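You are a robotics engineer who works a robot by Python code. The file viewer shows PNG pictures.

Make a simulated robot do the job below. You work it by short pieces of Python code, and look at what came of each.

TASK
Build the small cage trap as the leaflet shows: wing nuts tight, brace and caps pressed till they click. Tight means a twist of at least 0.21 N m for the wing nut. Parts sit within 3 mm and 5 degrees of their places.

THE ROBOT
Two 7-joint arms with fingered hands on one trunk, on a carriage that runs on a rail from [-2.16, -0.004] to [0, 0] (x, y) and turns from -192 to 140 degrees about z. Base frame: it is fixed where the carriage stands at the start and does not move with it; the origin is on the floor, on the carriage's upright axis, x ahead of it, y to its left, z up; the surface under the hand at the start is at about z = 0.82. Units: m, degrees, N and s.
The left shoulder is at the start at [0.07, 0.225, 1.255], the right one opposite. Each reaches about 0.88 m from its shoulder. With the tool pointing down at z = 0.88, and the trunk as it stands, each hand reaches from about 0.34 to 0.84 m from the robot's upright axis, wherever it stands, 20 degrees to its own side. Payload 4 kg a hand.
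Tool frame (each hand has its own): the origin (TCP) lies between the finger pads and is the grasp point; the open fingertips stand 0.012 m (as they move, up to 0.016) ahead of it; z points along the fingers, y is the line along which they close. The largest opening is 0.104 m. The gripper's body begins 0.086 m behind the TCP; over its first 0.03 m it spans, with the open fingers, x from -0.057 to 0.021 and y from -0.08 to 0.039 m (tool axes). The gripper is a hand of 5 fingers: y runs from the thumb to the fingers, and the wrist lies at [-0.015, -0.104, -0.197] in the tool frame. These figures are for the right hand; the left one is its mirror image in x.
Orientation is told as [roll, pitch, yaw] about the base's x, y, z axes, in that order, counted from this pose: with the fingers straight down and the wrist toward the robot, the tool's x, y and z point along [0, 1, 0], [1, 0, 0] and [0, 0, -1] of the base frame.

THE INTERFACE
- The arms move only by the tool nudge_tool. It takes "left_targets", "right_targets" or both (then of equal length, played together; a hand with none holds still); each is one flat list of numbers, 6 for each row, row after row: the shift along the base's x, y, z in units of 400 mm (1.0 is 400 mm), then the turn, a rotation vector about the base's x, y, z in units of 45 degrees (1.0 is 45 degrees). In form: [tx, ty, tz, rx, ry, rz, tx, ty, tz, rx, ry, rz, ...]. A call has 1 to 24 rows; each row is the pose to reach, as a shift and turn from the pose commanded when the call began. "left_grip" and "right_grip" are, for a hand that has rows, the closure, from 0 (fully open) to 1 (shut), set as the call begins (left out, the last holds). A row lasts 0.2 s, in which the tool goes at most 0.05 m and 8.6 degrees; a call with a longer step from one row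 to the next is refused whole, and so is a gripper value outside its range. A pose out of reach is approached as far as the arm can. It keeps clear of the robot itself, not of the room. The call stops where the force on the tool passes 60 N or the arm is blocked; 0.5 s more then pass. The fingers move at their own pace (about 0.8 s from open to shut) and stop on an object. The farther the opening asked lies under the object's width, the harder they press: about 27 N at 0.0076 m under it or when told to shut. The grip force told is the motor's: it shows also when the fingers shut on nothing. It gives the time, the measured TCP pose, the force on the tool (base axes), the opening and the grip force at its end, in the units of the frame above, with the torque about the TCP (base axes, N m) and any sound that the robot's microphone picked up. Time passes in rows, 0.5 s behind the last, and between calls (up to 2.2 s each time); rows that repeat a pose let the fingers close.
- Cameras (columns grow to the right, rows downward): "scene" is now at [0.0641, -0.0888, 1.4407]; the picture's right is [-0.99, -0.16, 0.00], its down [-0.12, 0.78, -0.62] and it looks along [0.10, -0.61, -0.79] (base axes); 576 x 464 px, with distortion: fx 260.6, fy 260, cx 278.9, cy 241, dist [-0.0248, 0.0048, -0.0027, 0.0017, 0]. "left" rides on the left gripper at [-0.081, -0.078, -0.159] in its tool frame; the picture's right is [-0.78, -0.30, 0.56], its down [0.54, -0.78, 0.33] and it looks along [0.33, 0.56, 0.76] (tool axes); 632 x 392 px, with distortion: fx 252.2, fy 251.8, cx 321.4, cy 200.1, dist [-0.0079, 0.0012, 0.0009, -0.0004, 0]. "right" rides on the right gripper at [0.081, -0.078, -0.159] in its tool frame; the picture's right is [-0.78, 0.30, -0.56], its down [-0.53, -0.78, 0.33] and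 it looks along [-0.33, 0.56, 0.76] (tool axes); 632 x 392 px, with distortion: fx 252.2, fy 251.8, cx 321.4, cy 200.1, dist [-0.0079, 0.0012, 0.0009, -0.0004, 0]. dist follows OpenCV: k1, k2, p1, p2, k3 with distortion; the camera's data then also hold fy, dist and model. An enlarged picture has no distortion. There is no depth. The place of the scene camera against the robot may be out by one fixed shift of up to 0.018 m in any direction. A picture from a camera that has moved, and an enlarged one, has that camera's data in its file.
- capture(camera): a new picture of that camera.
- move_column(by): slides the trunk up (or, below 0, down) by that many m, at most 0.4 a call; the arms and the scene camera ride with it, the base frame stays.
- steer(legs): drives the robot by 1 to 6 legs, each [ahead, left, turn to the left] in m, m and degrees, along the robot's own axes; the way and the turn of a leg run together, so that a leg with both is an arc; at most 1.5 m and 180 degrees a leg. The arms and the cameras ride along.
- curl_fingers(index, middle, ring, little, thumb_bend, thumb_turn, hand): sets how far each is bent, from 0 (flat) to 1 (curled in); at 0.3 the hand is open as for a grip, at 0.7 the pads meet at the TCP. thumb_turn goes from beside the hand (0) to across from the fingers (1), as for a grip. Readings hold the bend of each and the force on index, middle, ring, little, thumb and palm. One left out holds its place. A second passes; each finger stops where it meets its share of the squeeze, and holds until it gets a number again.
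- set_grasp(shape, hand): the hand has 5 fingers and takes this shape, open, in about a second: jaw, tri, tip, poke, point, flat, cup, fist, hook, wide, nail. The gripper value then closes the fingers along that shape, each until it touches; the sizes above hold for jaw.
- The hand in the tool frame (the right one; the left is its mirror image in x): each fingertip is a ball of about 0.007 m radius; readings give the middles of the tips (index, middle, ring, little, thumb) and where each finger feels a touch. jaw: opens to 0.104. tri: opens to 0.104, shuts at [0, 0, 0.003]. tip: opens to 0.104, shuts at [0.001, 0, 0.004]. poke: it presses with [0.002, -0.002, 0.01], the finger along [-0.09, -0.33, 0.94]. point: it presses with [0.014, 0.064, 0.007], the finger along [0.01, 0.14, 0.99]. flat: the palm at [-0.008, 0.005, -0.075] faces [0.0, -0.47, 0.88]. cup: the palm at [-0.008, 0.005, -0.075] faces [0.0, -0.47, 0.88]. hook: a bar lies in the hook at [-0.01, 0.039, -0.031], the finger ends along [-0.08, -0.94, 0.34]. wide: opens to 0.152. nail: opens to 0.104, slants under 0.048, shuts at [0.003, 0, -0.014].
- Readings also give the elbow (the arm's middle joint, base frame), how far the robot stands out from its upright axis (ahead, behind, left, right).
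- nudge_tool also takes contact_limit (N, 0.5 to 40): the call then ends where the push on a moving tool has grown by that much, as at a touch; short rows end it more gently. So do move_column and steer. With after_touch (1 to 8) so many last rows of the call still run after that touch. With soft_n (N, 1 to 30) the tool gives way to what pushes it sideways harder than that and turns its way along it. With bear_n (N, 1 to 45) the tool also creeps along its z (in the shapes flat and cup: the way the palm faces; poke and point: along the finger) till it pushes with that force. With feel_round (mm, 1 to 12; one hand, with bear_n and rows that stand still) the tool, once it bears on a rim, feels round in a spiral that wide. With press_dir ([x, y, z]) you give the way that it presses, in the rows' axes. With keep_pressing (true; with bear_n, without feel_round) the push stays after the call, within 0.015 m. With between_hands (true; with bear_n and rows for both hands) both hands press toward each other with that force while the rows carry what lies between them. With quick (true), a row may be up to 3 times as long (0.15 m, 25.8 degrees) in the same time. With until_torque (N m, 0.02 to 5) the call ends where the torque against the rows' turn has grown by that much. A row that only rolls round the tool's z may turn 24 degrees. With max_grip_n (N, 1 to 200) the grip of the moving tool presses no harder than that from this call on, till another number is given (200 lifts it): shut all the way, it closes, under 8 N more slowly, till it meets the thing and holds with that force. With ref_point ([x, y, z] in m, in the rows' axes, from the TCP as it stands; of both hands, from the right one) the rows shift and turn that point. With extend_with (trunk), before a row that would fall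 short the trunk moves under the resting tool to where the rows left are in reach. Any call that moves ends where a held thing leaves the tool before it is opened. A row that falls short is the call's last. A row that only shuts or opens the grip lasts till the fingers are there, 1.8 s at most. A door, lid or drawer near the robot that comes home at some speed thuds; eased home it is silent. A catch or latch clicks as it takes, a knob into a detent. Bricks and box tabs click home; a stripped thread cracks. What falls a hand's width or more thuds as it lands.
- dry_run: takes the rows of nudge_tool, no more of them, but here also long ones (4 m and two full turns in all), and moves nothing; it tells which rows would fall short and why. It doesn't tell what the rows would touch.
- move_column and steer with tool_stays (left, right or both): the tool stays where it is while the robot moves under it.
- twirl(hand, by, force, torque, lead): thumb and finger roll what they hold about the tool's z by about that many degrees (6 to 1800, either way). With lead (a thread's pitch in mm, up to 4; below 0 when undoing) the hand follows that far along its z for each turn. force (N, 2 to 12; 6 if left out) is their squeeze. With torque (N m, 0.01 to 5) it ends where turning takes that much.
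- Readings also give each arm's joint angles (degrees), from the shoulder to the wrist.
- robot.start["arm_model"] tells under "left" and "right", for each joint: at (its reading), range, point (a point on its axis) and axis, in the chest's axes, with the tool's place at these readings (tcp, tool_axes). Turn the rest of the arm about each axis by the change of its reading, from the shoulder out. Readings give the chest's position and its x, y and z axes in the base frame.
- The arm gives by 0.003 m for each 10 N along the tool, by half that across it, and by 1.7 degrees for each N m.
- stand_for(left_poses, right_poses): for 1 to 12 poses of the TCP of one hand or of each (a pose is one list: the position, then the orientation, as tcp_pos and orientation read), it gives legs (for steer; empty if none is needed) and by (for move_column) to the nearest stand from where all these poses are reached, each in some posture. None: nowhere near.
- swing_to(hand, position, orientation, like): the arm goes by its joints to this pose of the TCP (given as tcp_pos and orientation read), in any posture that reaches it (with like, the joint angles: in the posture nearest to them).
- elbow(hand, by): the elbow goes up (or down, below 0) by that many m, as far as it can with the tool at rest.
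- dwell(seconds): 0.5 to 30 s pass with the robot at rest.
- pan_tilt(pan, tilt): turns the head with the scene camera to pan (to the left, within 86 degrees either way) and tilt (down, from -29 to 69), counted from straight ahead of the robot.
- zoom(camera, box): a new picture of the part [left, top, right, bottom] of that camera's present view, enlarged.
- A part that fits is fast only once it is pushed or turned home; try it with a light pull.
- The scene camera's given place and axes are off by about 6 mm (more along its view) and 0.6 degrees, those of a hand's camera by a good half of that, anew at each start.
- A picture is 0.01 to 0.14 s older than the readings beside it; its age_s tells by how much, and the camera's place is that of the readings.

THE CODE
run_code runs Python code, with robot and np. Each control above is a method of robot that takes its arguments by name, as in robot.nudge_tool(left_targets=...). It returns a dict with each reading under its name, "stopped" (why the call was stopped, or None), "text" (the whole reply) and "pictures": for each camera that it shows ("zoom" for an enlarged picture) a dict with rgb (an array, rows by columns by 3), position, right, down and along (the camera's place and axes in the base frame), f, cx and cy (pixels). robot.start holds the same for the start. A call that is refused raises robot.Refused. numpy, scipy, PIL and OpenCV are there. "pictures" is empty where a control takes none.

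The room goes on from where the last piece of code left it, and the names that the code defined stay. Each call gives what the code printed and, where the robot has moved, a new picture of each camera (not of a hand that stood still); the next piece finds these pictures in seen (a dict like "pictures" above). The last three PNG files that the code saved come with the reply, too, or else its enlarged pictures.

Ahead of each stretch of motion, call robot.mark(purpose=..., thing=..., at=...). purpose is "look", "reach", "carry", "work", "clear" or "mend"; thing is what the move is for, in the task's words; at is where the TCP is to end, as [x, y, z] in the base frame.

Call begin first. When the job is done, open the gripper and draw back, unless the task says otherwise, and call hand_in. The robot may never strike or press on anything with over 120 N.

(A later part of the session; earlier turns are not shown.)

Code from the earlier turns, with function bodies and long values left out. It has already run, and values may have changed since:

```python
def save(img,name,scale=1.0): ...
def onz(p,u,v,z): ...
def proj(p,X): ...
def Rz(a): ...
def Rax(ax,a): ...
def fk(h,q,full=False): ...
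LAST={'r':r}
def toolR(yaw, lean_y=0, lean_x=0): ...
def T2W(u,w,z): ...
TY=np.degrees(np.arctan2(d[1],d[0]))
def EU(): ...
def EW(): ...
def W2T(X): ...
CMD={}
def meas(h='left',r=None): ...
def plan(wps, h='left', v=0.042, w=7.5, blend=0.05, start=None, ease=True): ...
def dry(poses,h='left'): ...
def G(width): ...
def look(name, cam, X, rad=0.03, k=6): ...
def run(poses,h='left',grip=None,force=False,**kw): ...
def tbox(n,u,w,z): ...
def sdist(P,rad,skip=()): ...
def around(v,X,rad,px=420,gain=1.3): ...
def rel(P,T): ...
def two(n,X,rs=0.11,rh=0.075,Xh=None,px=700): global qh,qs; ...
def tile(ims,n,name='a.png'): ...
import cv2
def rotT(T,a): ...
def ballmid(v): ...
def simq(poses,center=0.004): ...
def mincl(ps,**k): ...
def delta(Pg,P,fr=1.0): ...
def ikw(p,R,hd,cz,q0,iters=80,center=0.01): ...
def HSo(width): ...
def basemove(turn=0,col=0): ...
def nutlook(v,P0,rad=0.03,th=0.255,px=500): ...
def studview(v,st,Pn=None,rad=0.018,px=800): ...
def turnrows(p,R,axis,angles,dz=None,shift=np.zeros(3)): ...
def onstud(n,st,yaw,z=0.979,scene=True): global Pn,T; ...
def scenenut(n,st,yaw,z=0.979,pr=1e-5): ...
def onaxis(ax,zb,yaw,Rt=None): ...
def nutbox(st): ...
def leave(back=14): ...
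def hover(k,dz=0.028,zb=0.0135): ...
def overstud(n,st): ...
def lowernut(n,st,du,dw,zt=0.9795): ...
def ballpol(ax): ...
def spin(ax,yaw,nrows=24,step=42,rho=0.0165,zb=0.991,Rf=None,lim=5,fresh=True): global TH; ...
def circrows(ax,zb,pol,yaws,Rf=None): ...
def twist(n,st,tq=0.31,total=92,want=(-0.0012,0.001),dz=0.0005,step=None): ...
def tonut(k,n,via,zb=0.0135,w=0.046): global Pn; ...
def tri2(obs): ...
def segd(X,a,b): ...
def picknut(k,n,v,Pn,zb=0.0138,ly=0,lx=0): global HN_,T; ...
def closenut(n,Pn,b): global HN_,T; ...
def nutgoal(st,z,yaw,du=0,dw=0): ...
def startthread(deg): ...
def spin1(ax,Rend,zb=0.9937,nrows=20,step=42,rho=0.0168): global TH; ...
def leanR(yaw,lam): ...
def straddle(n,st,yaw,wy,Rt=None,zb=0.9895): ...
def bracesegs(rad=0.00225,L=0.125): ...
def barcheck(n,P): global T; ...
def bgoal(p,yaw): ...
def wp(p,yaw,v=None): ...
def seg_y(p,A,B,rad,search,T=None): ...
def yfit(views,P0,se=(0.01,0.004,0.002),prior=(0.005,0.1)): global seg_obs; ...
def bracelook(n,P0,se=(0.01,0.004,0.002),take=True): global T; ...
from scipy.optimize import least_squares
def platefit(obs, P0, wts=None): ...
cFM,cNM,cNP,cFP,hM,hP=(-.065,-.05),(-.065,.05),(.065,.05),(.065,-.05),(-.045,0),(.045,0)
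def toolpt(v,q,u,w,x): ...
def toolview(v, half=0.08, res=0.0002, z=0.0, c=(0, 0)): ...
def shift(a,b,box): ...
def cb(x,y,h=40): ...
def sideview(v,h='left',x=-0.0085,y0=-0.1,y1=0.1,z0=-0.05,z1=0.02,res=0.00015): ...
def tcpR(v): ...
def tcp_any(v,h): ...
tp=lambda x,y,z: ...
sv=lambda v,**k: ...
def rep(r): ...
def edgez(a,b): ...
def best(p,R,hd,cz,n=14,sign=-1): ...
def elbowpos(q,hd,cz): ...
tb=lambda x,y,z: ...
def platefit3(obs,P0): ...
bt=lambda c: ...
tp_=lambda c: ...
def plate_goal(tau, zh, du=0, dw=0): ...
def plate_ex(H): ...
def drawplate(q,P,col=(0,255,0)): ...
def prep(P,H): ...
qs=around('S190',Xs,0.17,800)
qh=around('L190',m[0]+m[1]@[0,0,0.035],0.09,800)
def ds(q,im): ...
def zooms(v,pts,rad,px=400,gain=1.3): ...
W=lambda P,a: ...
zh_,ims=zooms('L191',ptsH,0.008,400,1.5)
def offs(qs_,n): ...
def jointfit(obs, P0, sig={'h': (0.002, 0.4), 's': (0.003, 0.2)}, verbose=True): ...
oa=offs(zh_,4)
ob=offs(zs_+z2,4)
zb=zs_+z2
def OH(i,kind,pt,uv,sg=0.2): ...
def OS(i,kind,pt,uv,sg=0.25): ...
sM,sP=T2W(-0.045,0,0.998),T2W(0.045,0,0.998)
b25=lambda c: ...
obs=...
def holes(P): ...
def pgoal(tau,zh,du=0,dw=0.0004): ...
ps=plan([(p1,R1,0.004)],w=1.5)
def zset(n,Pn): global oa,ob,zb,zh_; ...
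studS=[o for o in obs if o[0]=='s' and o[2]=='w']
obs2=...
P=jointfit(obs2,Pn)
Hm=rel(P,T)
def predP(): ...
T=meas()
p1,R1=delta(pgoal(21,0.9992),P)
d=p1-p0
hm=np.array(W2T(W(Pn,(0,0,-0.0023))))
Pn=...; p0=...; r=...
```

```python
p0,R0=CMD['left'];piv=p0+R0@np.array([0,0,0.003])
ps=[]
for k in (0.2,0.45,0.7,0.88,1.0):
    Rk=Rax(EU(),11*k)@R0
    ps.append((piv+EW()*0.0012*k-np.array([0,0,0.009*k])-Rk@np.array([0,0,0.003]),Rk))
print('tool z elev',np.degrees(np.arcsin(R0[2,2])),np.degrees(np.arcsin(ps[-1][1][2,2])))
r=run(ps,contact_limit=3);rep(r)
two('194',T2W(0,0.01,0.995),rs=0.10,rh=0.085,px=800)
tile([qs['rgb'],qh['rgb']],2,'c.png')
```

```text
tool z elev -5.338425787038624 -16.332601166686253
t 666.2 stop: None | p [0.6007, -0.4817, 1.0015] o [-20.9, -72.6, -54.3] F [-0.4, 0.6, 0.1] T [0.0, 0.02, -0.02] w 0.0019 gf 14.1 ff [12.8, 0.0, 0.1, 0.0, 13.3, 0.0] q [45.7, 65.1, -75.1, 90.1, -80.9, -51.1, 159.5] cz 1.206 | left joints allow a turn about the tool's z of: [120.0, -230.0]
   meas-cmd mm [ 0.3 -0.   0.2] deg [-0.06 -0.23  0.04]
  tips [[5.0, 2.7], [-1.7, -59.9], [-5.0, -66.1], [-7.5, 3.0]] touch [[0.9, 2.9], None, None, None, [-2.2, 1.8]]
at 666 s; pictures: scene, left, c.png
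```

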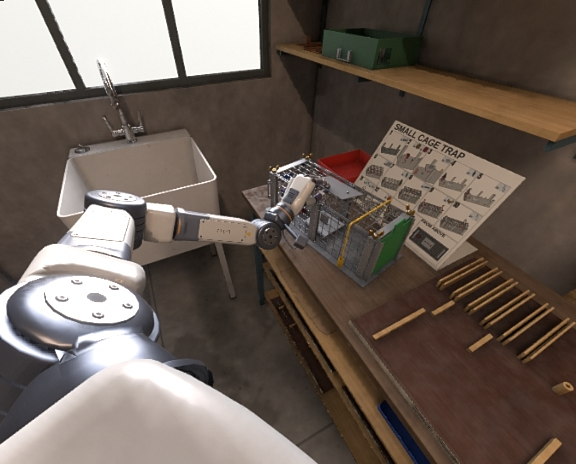

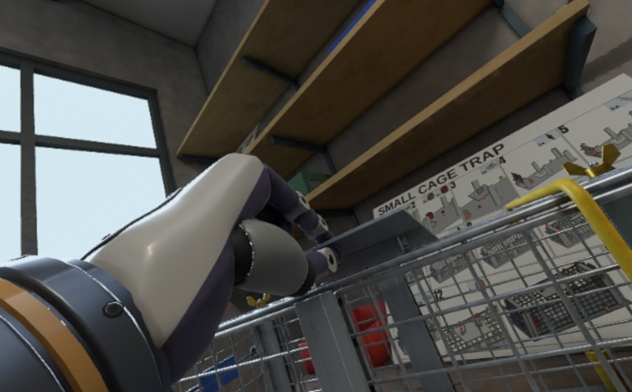

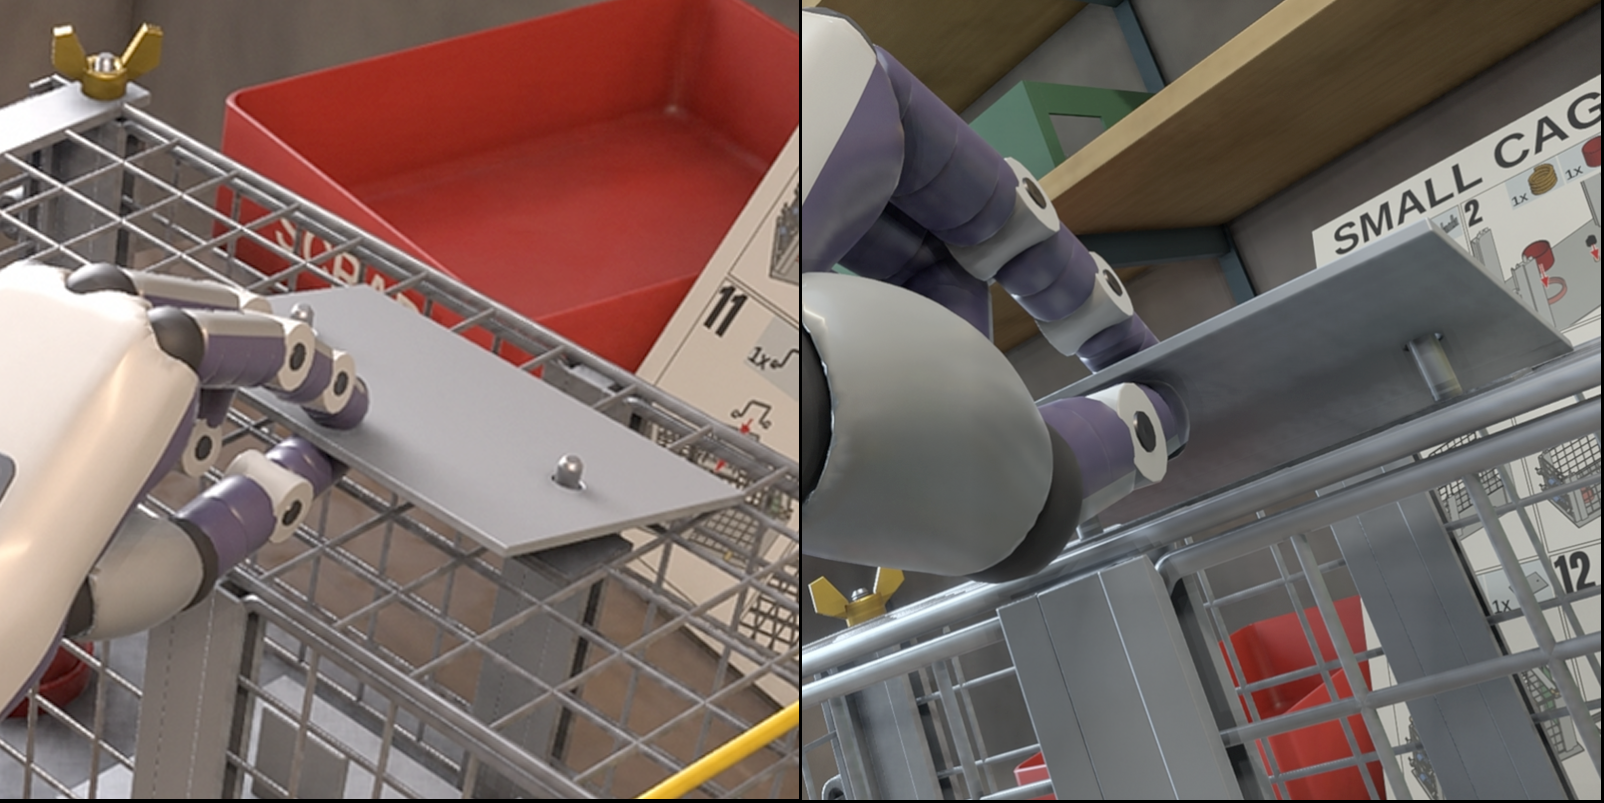

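```python
p0,R0=CMD['left']
tgt=p0+EW()*0.045+[0,0,0.022]
robot.mark(purpose='clear',thing='guard plate',at=tgt.tolist())
ps=[(p0+[0,0,0.0035],R0),(p0+[0,0,0.0045]+EW()*0.002,R0)]+plan([(p0+EW()*0.021+[0,0,0.0045],R0,0.005),(tgt,R0,0.012)],start=(p0+[0,0,0.0045]+EW()*0.002,R0),blend=0.004)
r=run(ps,grip=G(0.009),contact_limit=5);rep(r)
two('195',T2W(0,0.01,0.985),rs=0.10,rh=0.085,px=800)
tile([qs['rgb'],qh['rgb']],2,'c.png')
```

```text
t 669.2 stop: None | p [0.5895, -0.4358, 1.0234] o [-21.1, -72.6, -54.1] F [-0.7, 0.0, -0.2] T [0.03, -0.02, -0.03] w 0.0065 gf 0.0 ff [0.1, 0.1, 0.0, 0.0, 0.1, 0.1] q [42.8, 73.3, -74.2, 100.4, -78.6, -53.4, 157.4] cz 1.206 | left joints allow a turn about the tool's z of: [80.0, -200.0]
   meas-cmd mm [-1.6  1.8  0.1] deg [-0.09 -0.18  0.05]
  tips [[10.8, 5.4], [-4.3, -46.8], [-7.1, -55.2], [-11.8, 2.7]] touch [None, None, None, None, None]
at 669 s; pictures: scene, left, c.png
```

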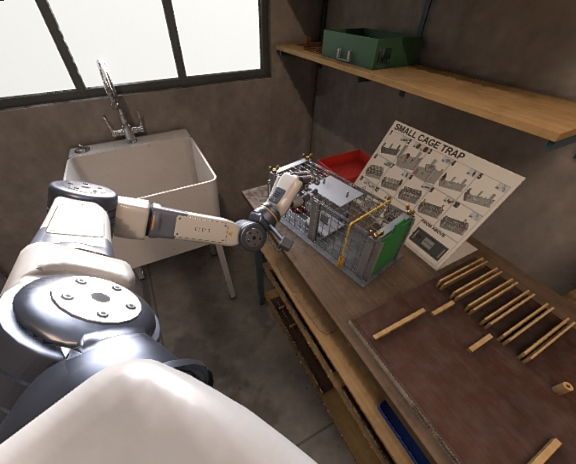

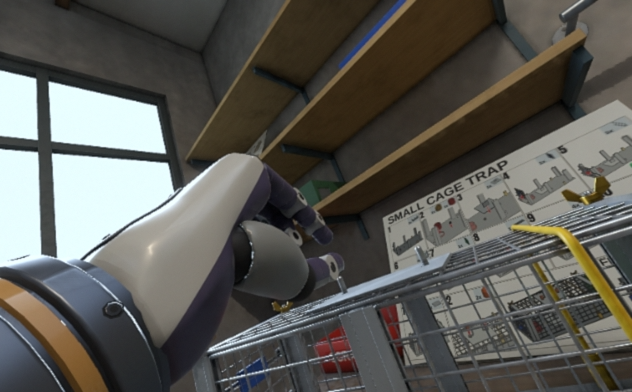

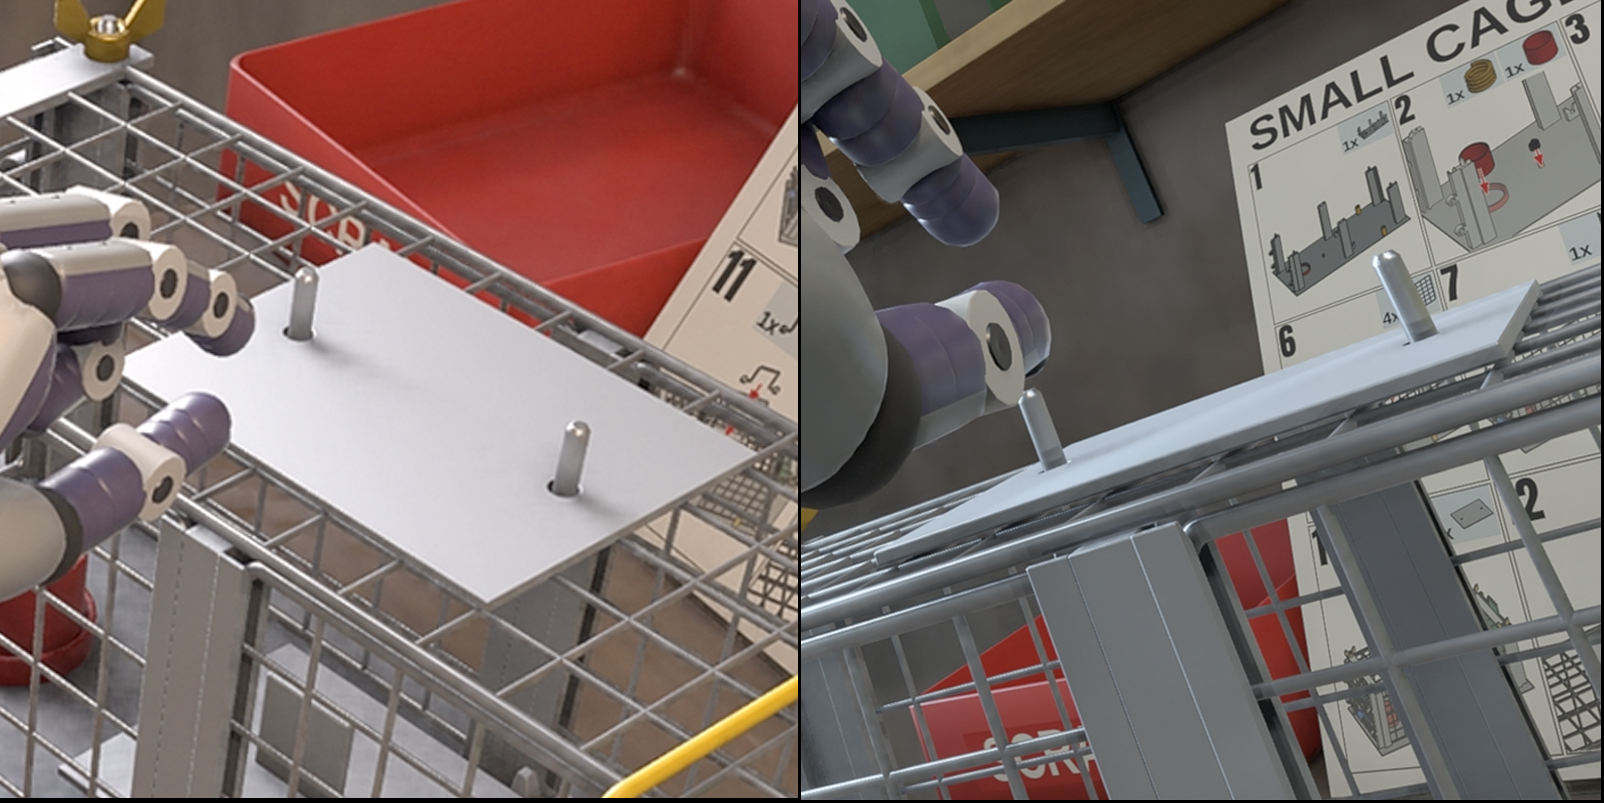

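```python
P0=(T2W(0,0,0.980),Rz(TY))
os_=[(qs,cFP,(375,243)),(qs,cFM,(756,455)),(qs,cNM,(488,601))]
for q,c,uv in os_: print(c,np.round(np.array(W2T(onz(q,*uv,0.9795)))*1000,1))
tbox('gplate',(-0.065,0.065),(-0.05,0.05),(0.977,0.980))
X=np.array([-0.2387,-0.791,0.855])
vs=['S184','L161','L184','L185','L188','L160']
qq=[around(v,X,0.062,520) for v in vs]
tile([q['rgb'] for q in qq],3,'a.png')
```

```text
(0.065, -0.05) [ 63.  -48.8 979.5]
(-0.065, -0.05) [-66.4 -48.3 979.5]
(-0.065, 0.05) [-66.3  49.5 979.5]
at 669 s; pictures: a.png
```

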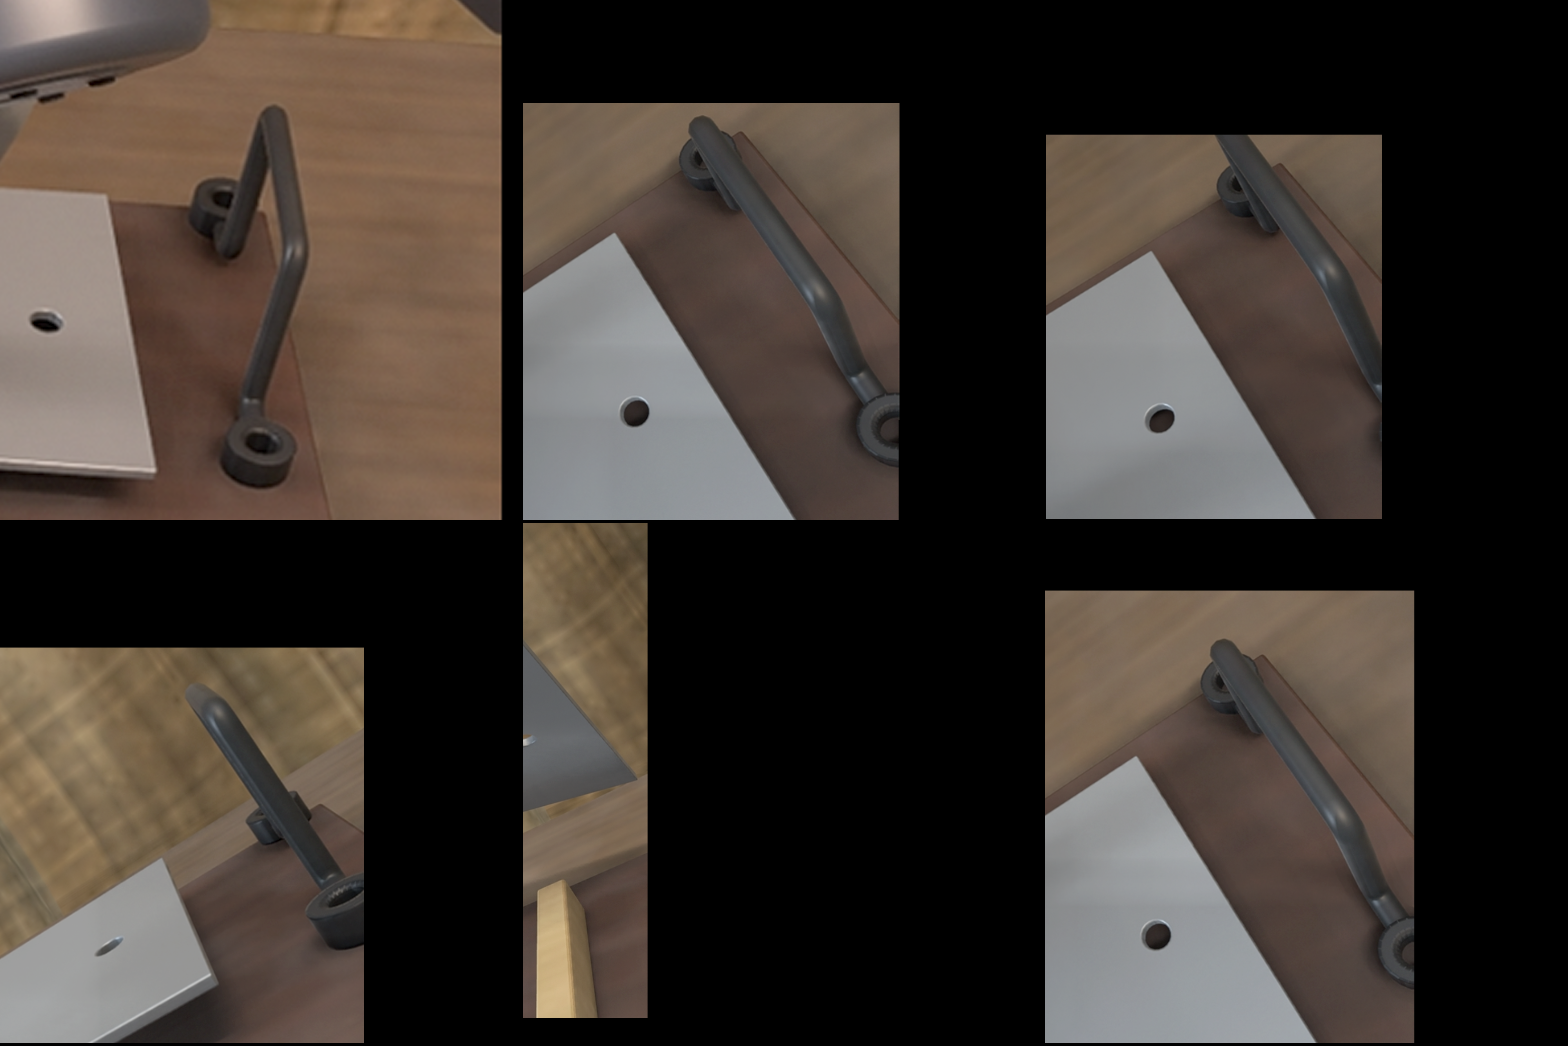

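```python
look('R196','right',X,0.07,6);qa=around('R196',X,0.062,700,1.2)
c1=np.array([-0.157,-0.565,0.837]);c2=np.array([-0.325,-0.558,0.829])
look('R196a','right',c1,0.02,6);look('R196b','right',c2,0.02,6)
tile([qa['rgb'],np.vstack([cv2.resize(around('R196a',c1,0.018,350,1.1)['rgb'],(350,350)),cv2.resize(around('R196b',c2,0.018,350,1.1)['rgb'],(350,350))])],2,'a.png')
```

```text
at 669 s; pictures: a.png
```

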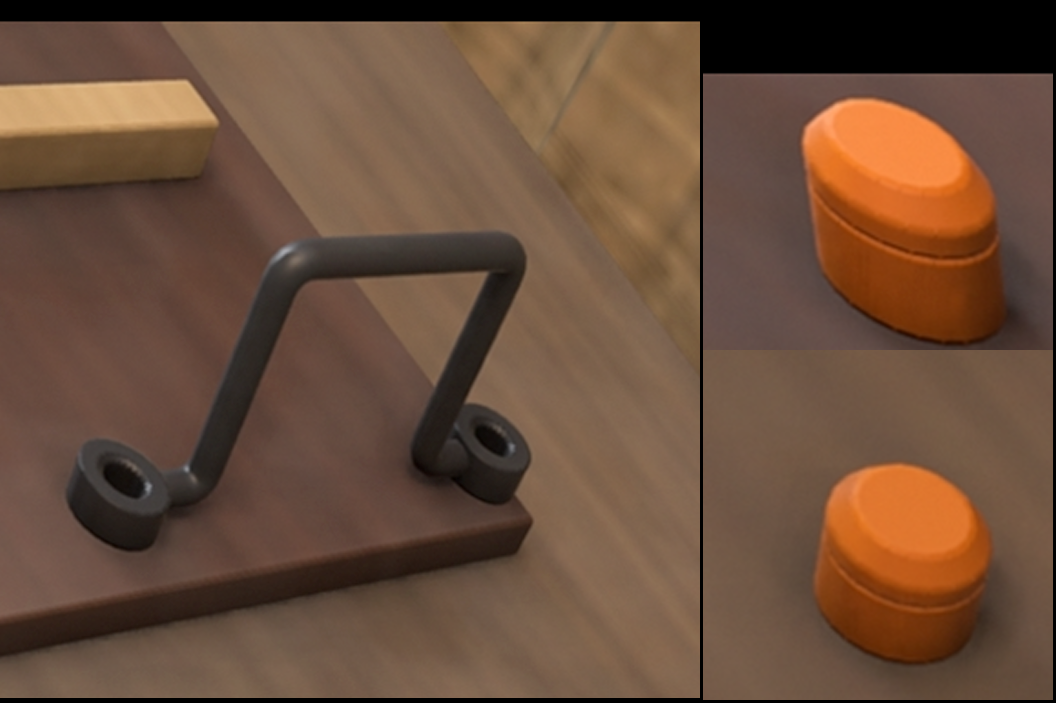

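```python
def hpts(d):
    a,Ht,h,zl=d;return dict(rN=(-0.045,0,h),rF=(0.045,0,h),tN=(-a,0,Ht),tF=(a,0,Ht),lN=(-a,0,zl),lF=(a,0,zl))
ho=[(0,qa,dict(rN=(121,479),rF=(491,438),tN=(293,260),tF=(507,251),lN=(198,487),lF=(431,456))),
(1,qq[0],dict(rN=(261,440),rF=(222,199),tN=(294,255),tF=(274,118),lN=(252,408),lF=(230,246))),
(2,qq[1],dict(rN=(370,428),tN=(297,293),tF=(179,128),lN=(339,385),rF=(184,157))),
(3,qq[3],dict(tN=(217,186),tF=(197,171),rN=(347,370)))]
def f(x):
    R=Rz(x[2]);p=np.array([x[0],x[1],0.828]);M=hpts(x[3:7]);out=[]
    for i,q,D in ho:
        for k,uv in D.items():
            Xw=p+R@np.array(M[k])+x[7+3*i:10+3*i];d=(Xw-q['position'])@q['along'];out.append((proj(q,Xw)[0]-uv)*d/q['f']/0.0005)
    return np.concatenate(out+[x[7:10]/0.006,x[10:]/0.0015])
s=least_squares(f,np.r_[-0.2387,-0.791,-91.7,0.027,0.05,0.008,0.004,np.zeros(12)],x_scale=np.r_[.001,.001,1,[.001]*16]);print(np.round(s.x,4),np.round(np.abs(s.fun).max(),1))
HD=s.x[3:7];HPo=(np.array([s.x[0],s.x[1],0.828]),Rz(s.x[2]))
bar=HPo[0]+[0,0,HD[1]];yw=s.x[2]-90
qd=np.array([62.9,36.8,-62,68,33,-75,30.])
for hd in (-132,-126,-120,-114):
  for cz in (1.207,1.13):
    o=[]
    for ly in (10,16,22):
        R=toolR(yw,ly);q,ep,er=ikw(bar-R@[0,0,0.003],R,hd,cz,qd,iters=120);R2=toolR(TY-90,ly);q2,ep2,er2=ikw(T2W(0,0,1.035),R2,hd,cz,np.array([84,135,-86,85,100,-55,-10.]),iters=120)
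        o.append('ly%d pick q4 %d q7 %d e%.0f | put q2 %d e%.0f'%(ly,q[3],q[6],ep*1000,q2[1],ep2*1000))
    print(hd,cz,o)
```

```text
[ -0.2392  -0.7934 -91.9873   0.0273   0.05     0.0082   0.0051  -0.0016   0.0013  -0.0023   0.       0.0003  -0.0007   0.0002  -0.0003   0.0004  -0.0001
  -0.0002   0.0005] 7.1
-132 1.207 ['ly10 pick q4 35 q7 -63 e0 | put q2 144 e0', 'ly16 pick q4 45 q7 -58 e0 | put q2 145 e0', 'ly22 pick q4 54 q7 -53 e0 | put q2 145 e0']
-132 1.13 ['ly10 pick q4 42 q7 -56 e0 | put q2 141 e0', 'ly16 pick q4 51 q7 -52 e0 | put q2 141 e0', 'ly22 pick q4 59 q7 -48 e0 | put q2 142 e0']
-126 1.207 ['ly10 pick q4 6 q7 -79 e1 | put q2 141 e0', 'ly16 pick q4 33 q7 -65 e0 | put q2 142 e0', 'ly22 pick q4 43 q7 -59 e0 | put q2 142 e0']
-126 1.13 ['ly10 pick q4 26 q7 -64 e0 | put q2 139 e0', 'ly16 pick q4 40 q7 -57 e0 | put q2 140 e0', 'ly22 pick q4 50 q7 -53 e0 | put q2 141 e0']
-120 1.207 ['ly10 pick q4 4 q7 -79 e21 | put q2 134 e0', 'ly16 pick q4 4 q7 -83 e13 | put q2 134 e0', 'ly22 pick q4 28 q7 -68 e0 | put q2 134 e0']
-120 1.13 ['ly10 pick q4 4 q7 -76 e12 | put q2 133 e0', 'ly16 pick q4 22 q7 -67 e0 | put q2 133 e0', 'ly22 pick q4 37 q7 -59 e0 | put q2 134 e0']
-114 1.207 ['ly10 pick q4 16 q7 -72 e45 | put q2 126 e0', 'ly16 pick q4 16 q7 -74 e29 | put q2 126 e0', 'ly22 pick q4 4 q7 -84 e13 | put q2 126 e0']
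-114 1.13 ['ly10 pick q4 16 q7 -68 e33 | put q2 125 e0', 'ly16 pick q4 4 q7 -78 e17 | put q2 126 e0', 'ly22 pick q4 10 q7 -76 e0 | put q2 126 e0']
at 669 s; pictures: none, as the robot has not moved
```

```python
TURN=-127.5-LAST['r']['robot x, y, heading'][2];print(TURN)
pA=np.array([0.70*np.cos(np.radians(-41)),0.70*np.sin(np.radians(-41)),1.10]);RA=toolR(-92,4)
p0,R0=CMD['left']
ps=plan([(p0+EW()*0.01+[0,0,0.05],Rax(EU(),15)@R0,0.035),(pA,RA)],blend=0.04,w=7.5)
print(len(ps),dry(ps)[:200]);c=mincl(ps,hs=HSo(0.03),top=4);qq_=simq(ps);print(qq_[::3],qq_[-1])
def sweep(pose,q,turn,hs,extra=None):
    r=LAST['r'];Q=np.array(r['chest axes']).T;c_=np.array(r['chest position']);J=fk('left',q,True)[2]@Q.T+c_
    F=np.array([J[3]+(J[5]-J[3])*t for t in np.linspace(0,1,7)]+[J[1]+(J[3]-J[1])*t for t in (0.5,0.75)])
    Hs=hs if extra is None else np.vstack([hs,extra]);Pw=np.vstack([pose[0]+Hs[:,:3]@pose[1].T,F]);rad=np.r_[Hs[:,3],np.full(9,0.06)];bst={}
    for a in np.linspace(0,turn*1.03,30):
        for d,n,i in sdist(Pw@Rz(a).T,rad)[:4]:
            if n not in bst or d<bst[n][0]:bst[n]=(round(d),int(i),round(a))
    print(sorted(bst.items(),key=lambda x:x[1][0])[:5])
sweep((pA,RA),qq_[-1][:7],TURN,HSo(0.03))
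# after the turn
Rh=toolR(-182,18);ph=bar-Rh@[0,0,0.0037]
B=rotT((pA,RA),TURN);ps2=plan([(ph+[0,0.02,0.09],Rh),(ph+[0,0,0.03],Rh),(ph,Rh)],start=B,blend=0.04)
q=qq_[-1][:7];out=[]
for p,R in ps2:
    q,ep,er=ikw(p,R,-127.5,1.207,q,iters=40,center=0.004);out.append(np.r_[q,ep*1000])
print(np.round(out)[::2],np.round(out[-1]))
```

```text
-59.2
12 every row is in reach
left fingertips at the last pose, as now bent (base frame): [[0.527, -0.47, 1.095], [0.533, -0.455, 1.148], [0.549, -0.453, 1.157], [0.56, -0.452, 1.164], [0.527, -0.447, 1.097]]
clear mm: [(33.3, 'roofp', 'ttip', 0), (34.6, 'postMN', 'ttip', 0), (38.1, 'side3', 'ttip', 0), (38.5, 'side2', 'ttip', 0)] | rows 12 ik err 0.0000 q_end [ 94.  61. -80.  92.  84. -67.   8.]
[[ 44.  76. -73. 104. -73. -48. 153.   0.]
 [ 57.  84. -69. 114. -22. -24. 110.   0.]
 [ 82.  79. -81. 110.  55. -32.  35.   0.]
 [ 92.  67. -80.  99.  80. -58.  12.   0.]] [ 94.  61. -80.  92.  84. -67.   8.   0.]
[('tabp', (92, 10, -15)), ('nutFN', (99, 10, -11)), ('nutFF', (99, 0, -15)), ('shelf', (105, 9, -29)), ('hs0', (107, 0, -2))]
[[ 92.  59. -80.  90.  84. -65.   4.   0.]
 [ 87.  52. -81.  79.  85. -58. -14.   0.]
 [ 82.  42. -79.  64.  90. -53. -37.   0.]
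 [ 76.  34. -76.  47.  94. -49. -55.   0.]
 [ 72.  31. -73.  41.  95. -47. -61.   0.]] [ 72.  31. -73.  41.  95. -47. -61.   0.]
at 669 s; pictures: scene
```

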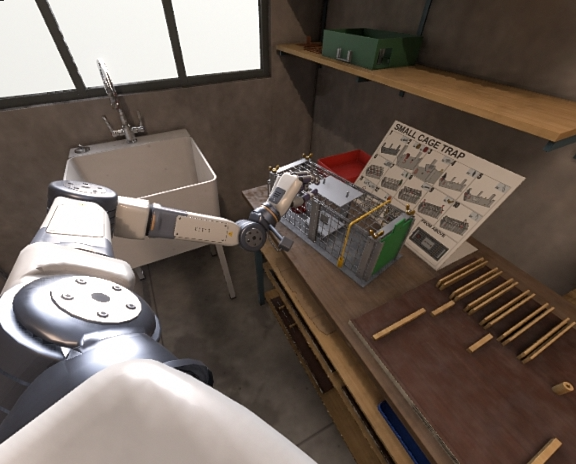

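```python
robot.mark(purpose='reach',thing='handle',at=ph.tolist())
pA[2]=1.085
ps=plan([(p0+EW()*0.01+[0,0,0.045],Rax(EU(),15)@R0,0.035),(pA,RA)],blend=0.04,w=6.5)
r=run(ps,grip=G(0.030))
if not r['stopped'] and np.linalg.norm(meas()[0]-pA)<0.01:
    basemove(TURN)
    ps2=plan([(ph+[0,0.02,0.09],Rh),(ph+[0,0,0.035],Rh,0.02)],blend=0.04)
    print(len(ps2),dry(ps2)[:200]);c=mincl(ps2,hs=HSo(0.03),top=4)
```

```text
t 672.3 stop: None | p [0.5264, -0.4584, 1.0848] o [4.2, -0.1, -92.0] F [0.3, -1.5, -0.9] T [-0.03, -0.02, -0.01] w 0.0262 gf 0.0 ff [0.0, 0.1, 0.0, 0.1, 0.0, 0.0] q [96.7, 61.8, -86.3, 93.8, 84.3, -63.2, 8.9] cz 1.2079 | left joints allow a turn about the tool's z of: [100.0, -180.0]
   meas-cmd mm [-1.9  0.8 -0.2] deg [-0.11 -0.2   0.  ]
t 675.3 stop: None | p [-0.1491, -0.681, 1.0852] o [4.2, 0.0, -153.4] F [0.0, -0.3, 0.6] T [-0.02, 0.0, 0.0] w 0.0262 gf 0.0 ff [0.0, 0.0, 0.1, 0.0, 0.0, 0.1] q [96.7, 61.7, -86.3, 93.7, 84.2, -63.3, 8.9] cz 1.2079 | 
[0.0017, -0.0027, -129.9] [-0.0006, 0.001, 1.2079]
9 every row is in reach
left fingertips at the last pose, as now bent (base frame): [[-0.262, -0.793, 0.912], [-0.237, -0.787, 0.964], [-0.233, -0.8, 0.976], [-0.233, -0.809, 0.986], [-0.217, -0.794, 0.
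clear mm: [(25.7, 'handle', 'ttip', 8), (78.1, 'batM', 'ttip', 8), (78.3, 'tray', 'ttip', 8), (86.3, 'table', 'itip', 8)] | rows 9 ik err 0.0000 q_end [ 76.  37. -78.  48.  97. -47. -56.]
at 675 s; pictures: scene, right, left
```

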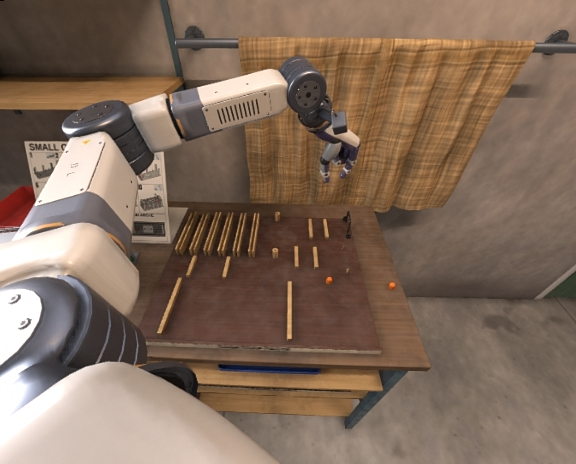

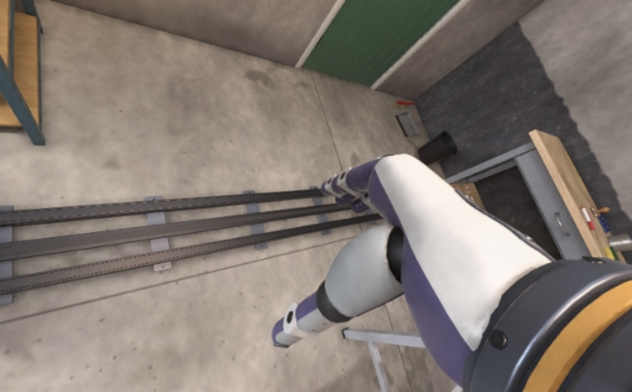

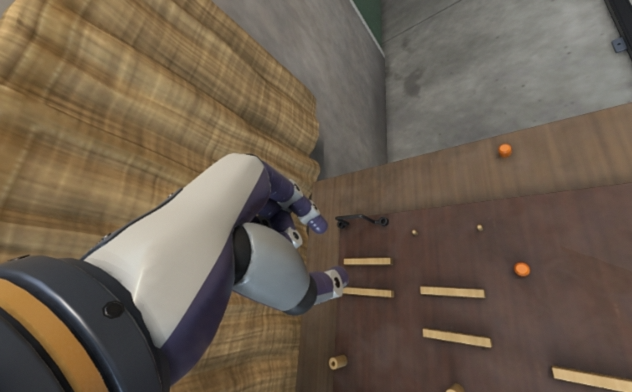

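```python
look('S197','scene',X,0.07,6);look('S197a','scene',c1,0.02,6);look('S197b','scene',c2,0.02,6)
look('L197','left',X,0.07,6);look('L197a','left',c1,0.02,6);look('L197b','left',c2,0.02,6)
r=run(ps2)
two('198',X+[0,0,0.02],rs=0.085,rh=0.075,px=800)
def drawhandle(q,P,im=None,col=(0,255,0)):
    im=q['rgb'].copy() if im is None else im
    M=hpts(HD)
    for k,v in M.items():
        c=proj(q,P[0]+P[1]@np.array(v))[0];cv2.circle(im,(int(round(c[0])),int(round(c[1]))),2,col,-1)
    return im
tile([drawhandle(qs,HPo),drawhandle(qh,HPo)],2,'a.png')
```

```text
t 678.1 stop: None | p [-0.24, -0.7921, 0.917] o [18.0, 0.0, 178.4] F [-0.6, -1.1, -0.5] T [-0.01, 0.0, -0.03] w 0.0262 gf 0.1 ff [0.0, 0.1, 0.1, 0.0, 0.0, 0.1] q [77.1, 36.9, -81.1, 47.9, 98.8, -46.2, -55.2] cz 1.2074 | left joints allow a turn about the tool's z of: [20.0, -20.0]
   meas-cmd mm [-0.9  0.2  0.5] deg [ 0.  -0.   0.4]
at 678 s; pictures: scene, left, a.png
```

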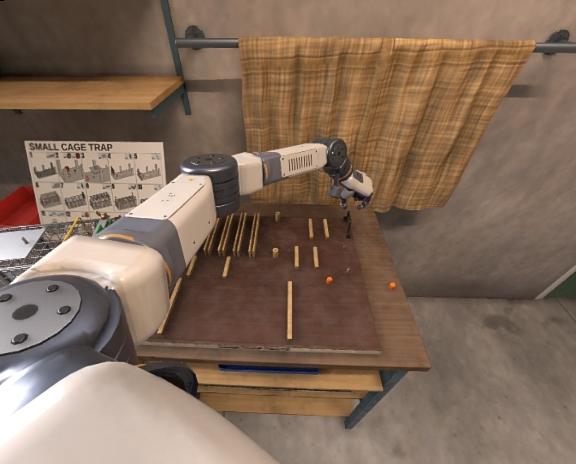

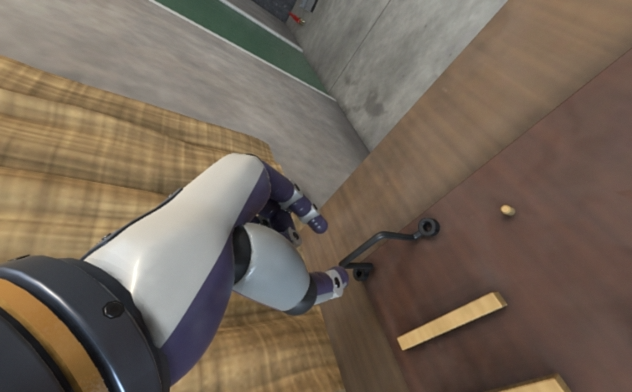

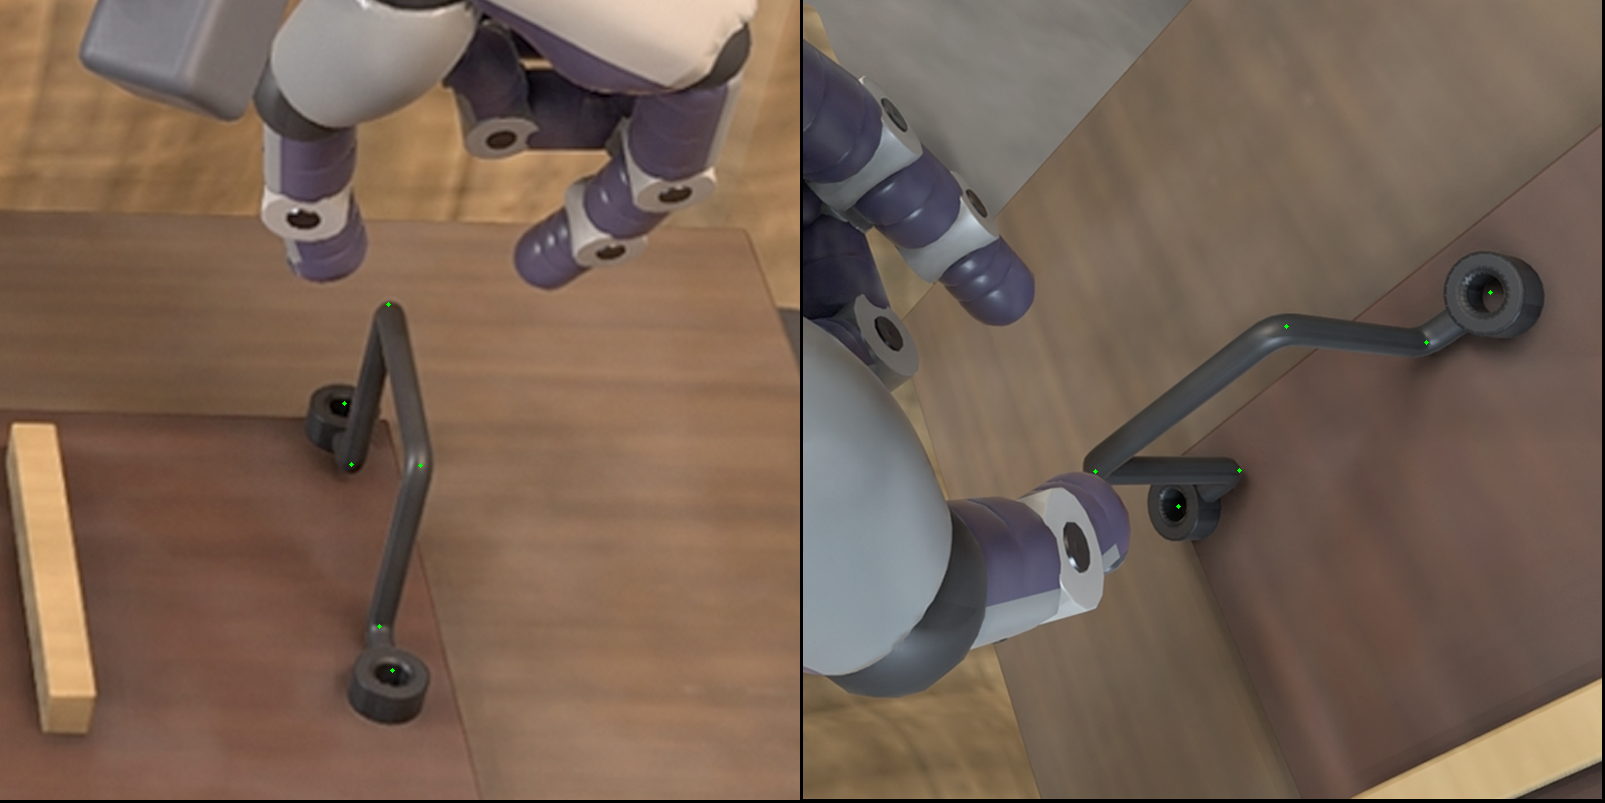

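```python
ho=[(0,qs,dict(rN=(391,672),rF=(339,405),tN=(418,465),tF=(387,312),lN=(379,632),lF=(349,464))),
(1,qh,dict(rN=(681,294),rF=(371,509),tN=(477,330),tF=(296,470),lN=(621,344),lF=(431,471)))]
def f(x):
    R=Rz(x[2]);p=np.array([x[0],x[1],0.828]);M=hpts(x[3:7]);out=[]
    for i,q,D in ho:
        for k,uv in D.items():
            Xw=p+R@np.array(M[k])+x[7+3*i:10+3*i];d=(Xw-q['position'])@q['along'];out.append((proj(q,Xw)[0]-uv)*d/q['f']/0.0004)
    return np.concatenate(out+[x[7:10]/0.002,x[10:]/0.001,(x[3:7]-HD)/0.001])
s=least_squares(f,np.r_[-0.2387,-0.791,-91.7,HD,np.zeros(6)],x_scale=np.r_[.001,.001,1,[.001]*10]);print(np.round(s.x,4),np.round(s.fun,1))
HD=s.x[3:7];HPo=(np.array([s.x[0],s.x[1],0.828]),Rz(s.x[2]))
barh=HPo[0]+[0,0,HD[1]]+s.x[10:13];bars=HPo[0]+[0,0,HD[1]]+s.x[7:10]
print('bar (hand frame)',np.round(barh,4),'bar (scene)',np.round(bars,4),'ballmid view',np.round(ballmid('L198'),4),'meas',np.round(meas()[0]+meas()[1]@[0,0,0.0037],4))
m=meas();ft=np.array(LAST['r']['left_fingertips'])[[0,4]];print(ft)
im=qs['rgb'].copy()
for t in ft:
    Xw=m[0]+m[1]@t;c=proj(qs,Xw)[0];rr=0.0072*qs['f']/((Xw-qs['position'])@qs['along']);cv2.circle(im,(int(c[0]),int(c[1])),int(rr),(0,255,0),1)
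save(im[100:500,200:700],'a.png',2)
```

```text
[ -0.2393  -0.7941 -91.6766   0.027    0.0494   0.0085   0.005    0.0005   0.001   -0.0005  -0.0001  -0.0003  -0.0002] [ 0.2  0.1  1.6 -0.  -0.   1.8 -0.7 -1.3 -0.6 -2.5 -0.3  1.7  0.1 -0.6  0.5 -0.7  1.3 -0.6 -2.1  1.4 -1.5  0.2  1.7  0.2  0.2  0.5 -0.2 -0.1 -0.3 -0.2 -0.3
 -0.5  0.2 -0. ]
bar (hand frame) [-0.2394 -0.7944  0.8772] bar (scene) [-0.2388 -0.7931  0.877 ] ballmid view [-0.2403 -0.7946  0.9142] meas [-0.24   -0.7932  0.9135]
[[ 0.0003  0.0217  0.0051]
 [-0.0005 -0.0227  0.0029]]
at 678 s; pictures: a.png
```

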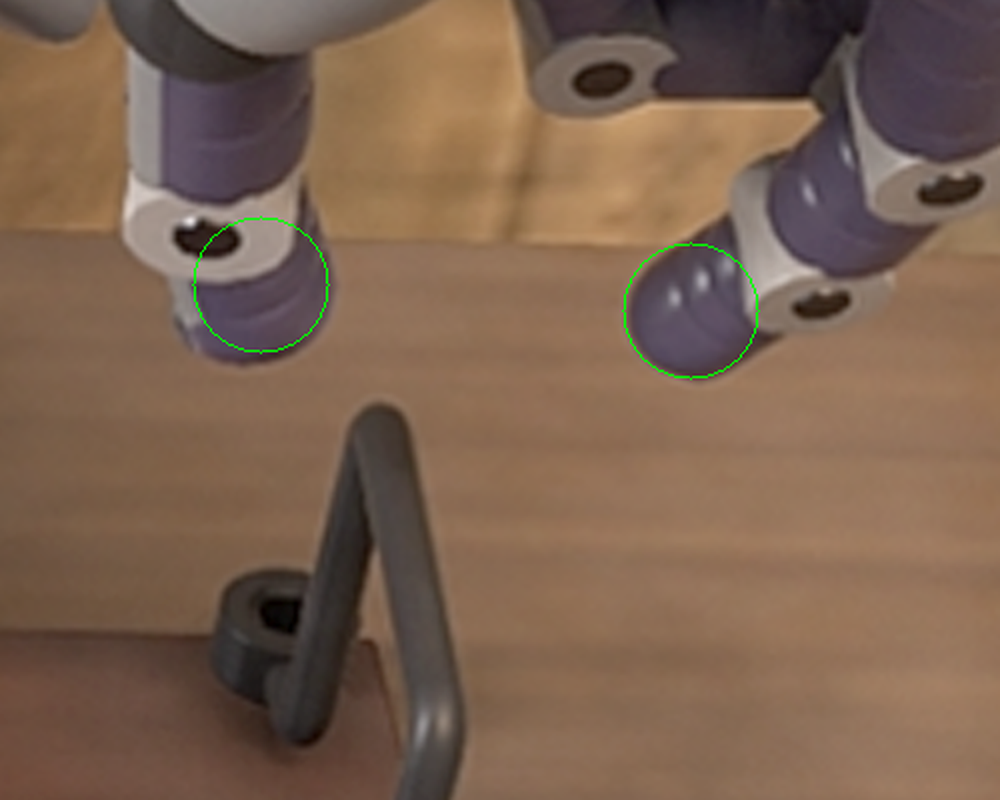

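```python
Rh=toolR(-182,18)
d=np.array([0.0011,0.0002,-0.0375])
p0=CMD['left'][0];m0=meas()[0];tgt=p0+d
robot.mark(purpose='reach',thing='handle',at=tgt.tolist())
r=run(plan([(tgt,Rh,0.011)]),grip=G(0.020),contact_limit=3)
err=meas()[0]-(m0+d);print('err mm',np.round(err*1000,1))
if not r['stopped']:
    c_=CMD['left'][0]-np.where(np.abs(err)>0.0009,err,0)
    if np.abs(err).max()<0.002:
        r=run([(c_,Rh)]*5,grip=1.0,max_grip_n=6);rep(r)
two('199',X+[0,0,0.005],rs=0.075,rh=0.07,px=800)
tile([drawhandle(qs,HPo),drawhandle(qh,HPo)],2,'a.png')
```

```text
t 680.0 stop: None | p [-0.2387, -0.7922, 0.879] o [18.0, 0.0, 178.4] F [-0.4, 0.8, 0.3] T [0.04, 0.03, -0.02] w 0.0212 gf 0.2 ff [0.0, 0.0, 0.1, 0.1, 0.1, 0.0] q [73.1, 35.1, -79.4, 44.4, 99.5, -43.8, -59.0] cz 1.2074 | left joints allow a turn about the tool's z of: [20.0, -10.0]
   meas-cmd mm [-0.7 -0.1  0. ] deg [ 0.  -0.   0.4]
err mm [ 0.2 -0.3 -0.5]
t 682.6 stop: None | p [-0.2385, -0.7924, 0.8788] o [18.0, 0.0, 178.4] F [0.8, -1.1, -0.6] T [0.0, 0.01, 0.0] w 0.0 gf 6.3 ff [0.0, 0.0, 0.0, 0.0, 0.1, 0.0] q [73.1, 35.1, -79.4, 44.4, 99.5, -43.8, -59.0] cz 1.2074 | left joints allow a turn about the tool's z of: [20.0, -10.0]
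   meas-cmd mm [-0.5 -0.3 -0.2] deg [ 0.  -0.   0.4]
  tips [[2.0, 2.7], [-4.6, -54.3], [-7.3, -62.7], [-8.6, 1.4]] touch [None, None, None, None, None]
at 683 s; pictures: scene, left, a.png
```

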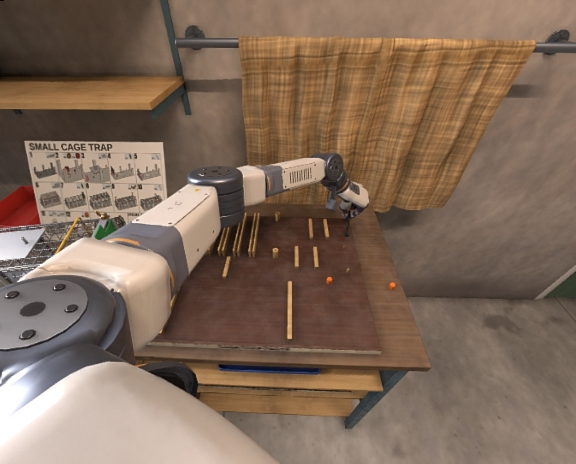

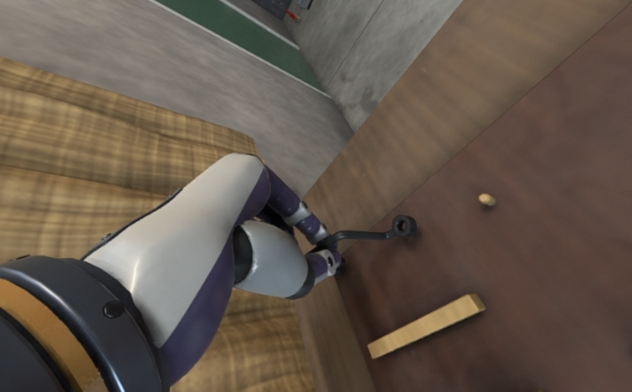

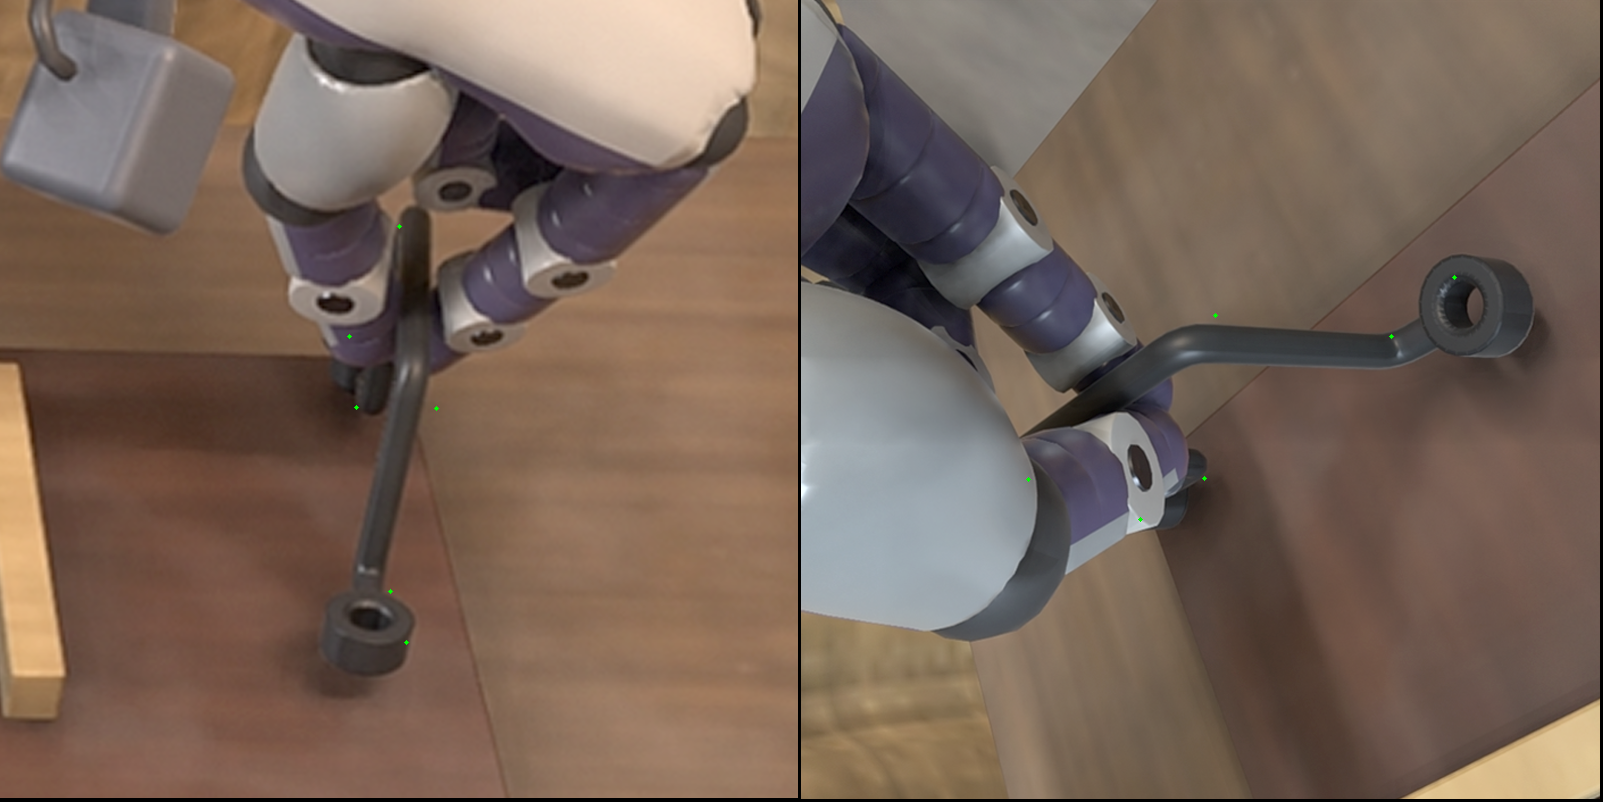

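```python
robot.mark(purpose='carry',thing='handle',at=T2W(0,0,1.027).tolist())
p0=CMD['left'][0]
r=run(plan([(p0+[0,0,0.018],Rh,0.007),(p0+[0.003,0.008,0.05],Rh,0.014)],blend=0.01));rep(r)
m=meas();Xh=m[0]+[0,0,-0.02]
two('200',Xh,rs=0.075,rh=0.07,px=800)
tile([qs['rgb'],qh['rgb']],2,'a.png')
```

```text
t 684.4 stop: None | p [-0.2348, -0.7845, 0.9313] o [18.0, 0.0, 178.3] F [0.2, 0.0, -1.0] T [0.02, 0.03, 0.0] w 0.0 gf 6.2 ff [0.0, 0.0, 0.1, 0.0, 0.1, 0.0] q [78.4, 39.7, -82.6, 53.2, 97.7, -46.2, -51.4] cz 1.2065 | left joints allow a turn about the tool's z of: [30.0, -20.0]
   meas-cmd mm [ 0.2 -0.4  2.3] deg [ 0.  -0.   0.3]
  tips [[2.0, 2.7], [-2.9, -57.8], [-4.4, -66.4], [-8.6, 1.4]] touch [None, None, None, None, None]
at 684 s; pictures: scene, left, a.png
```

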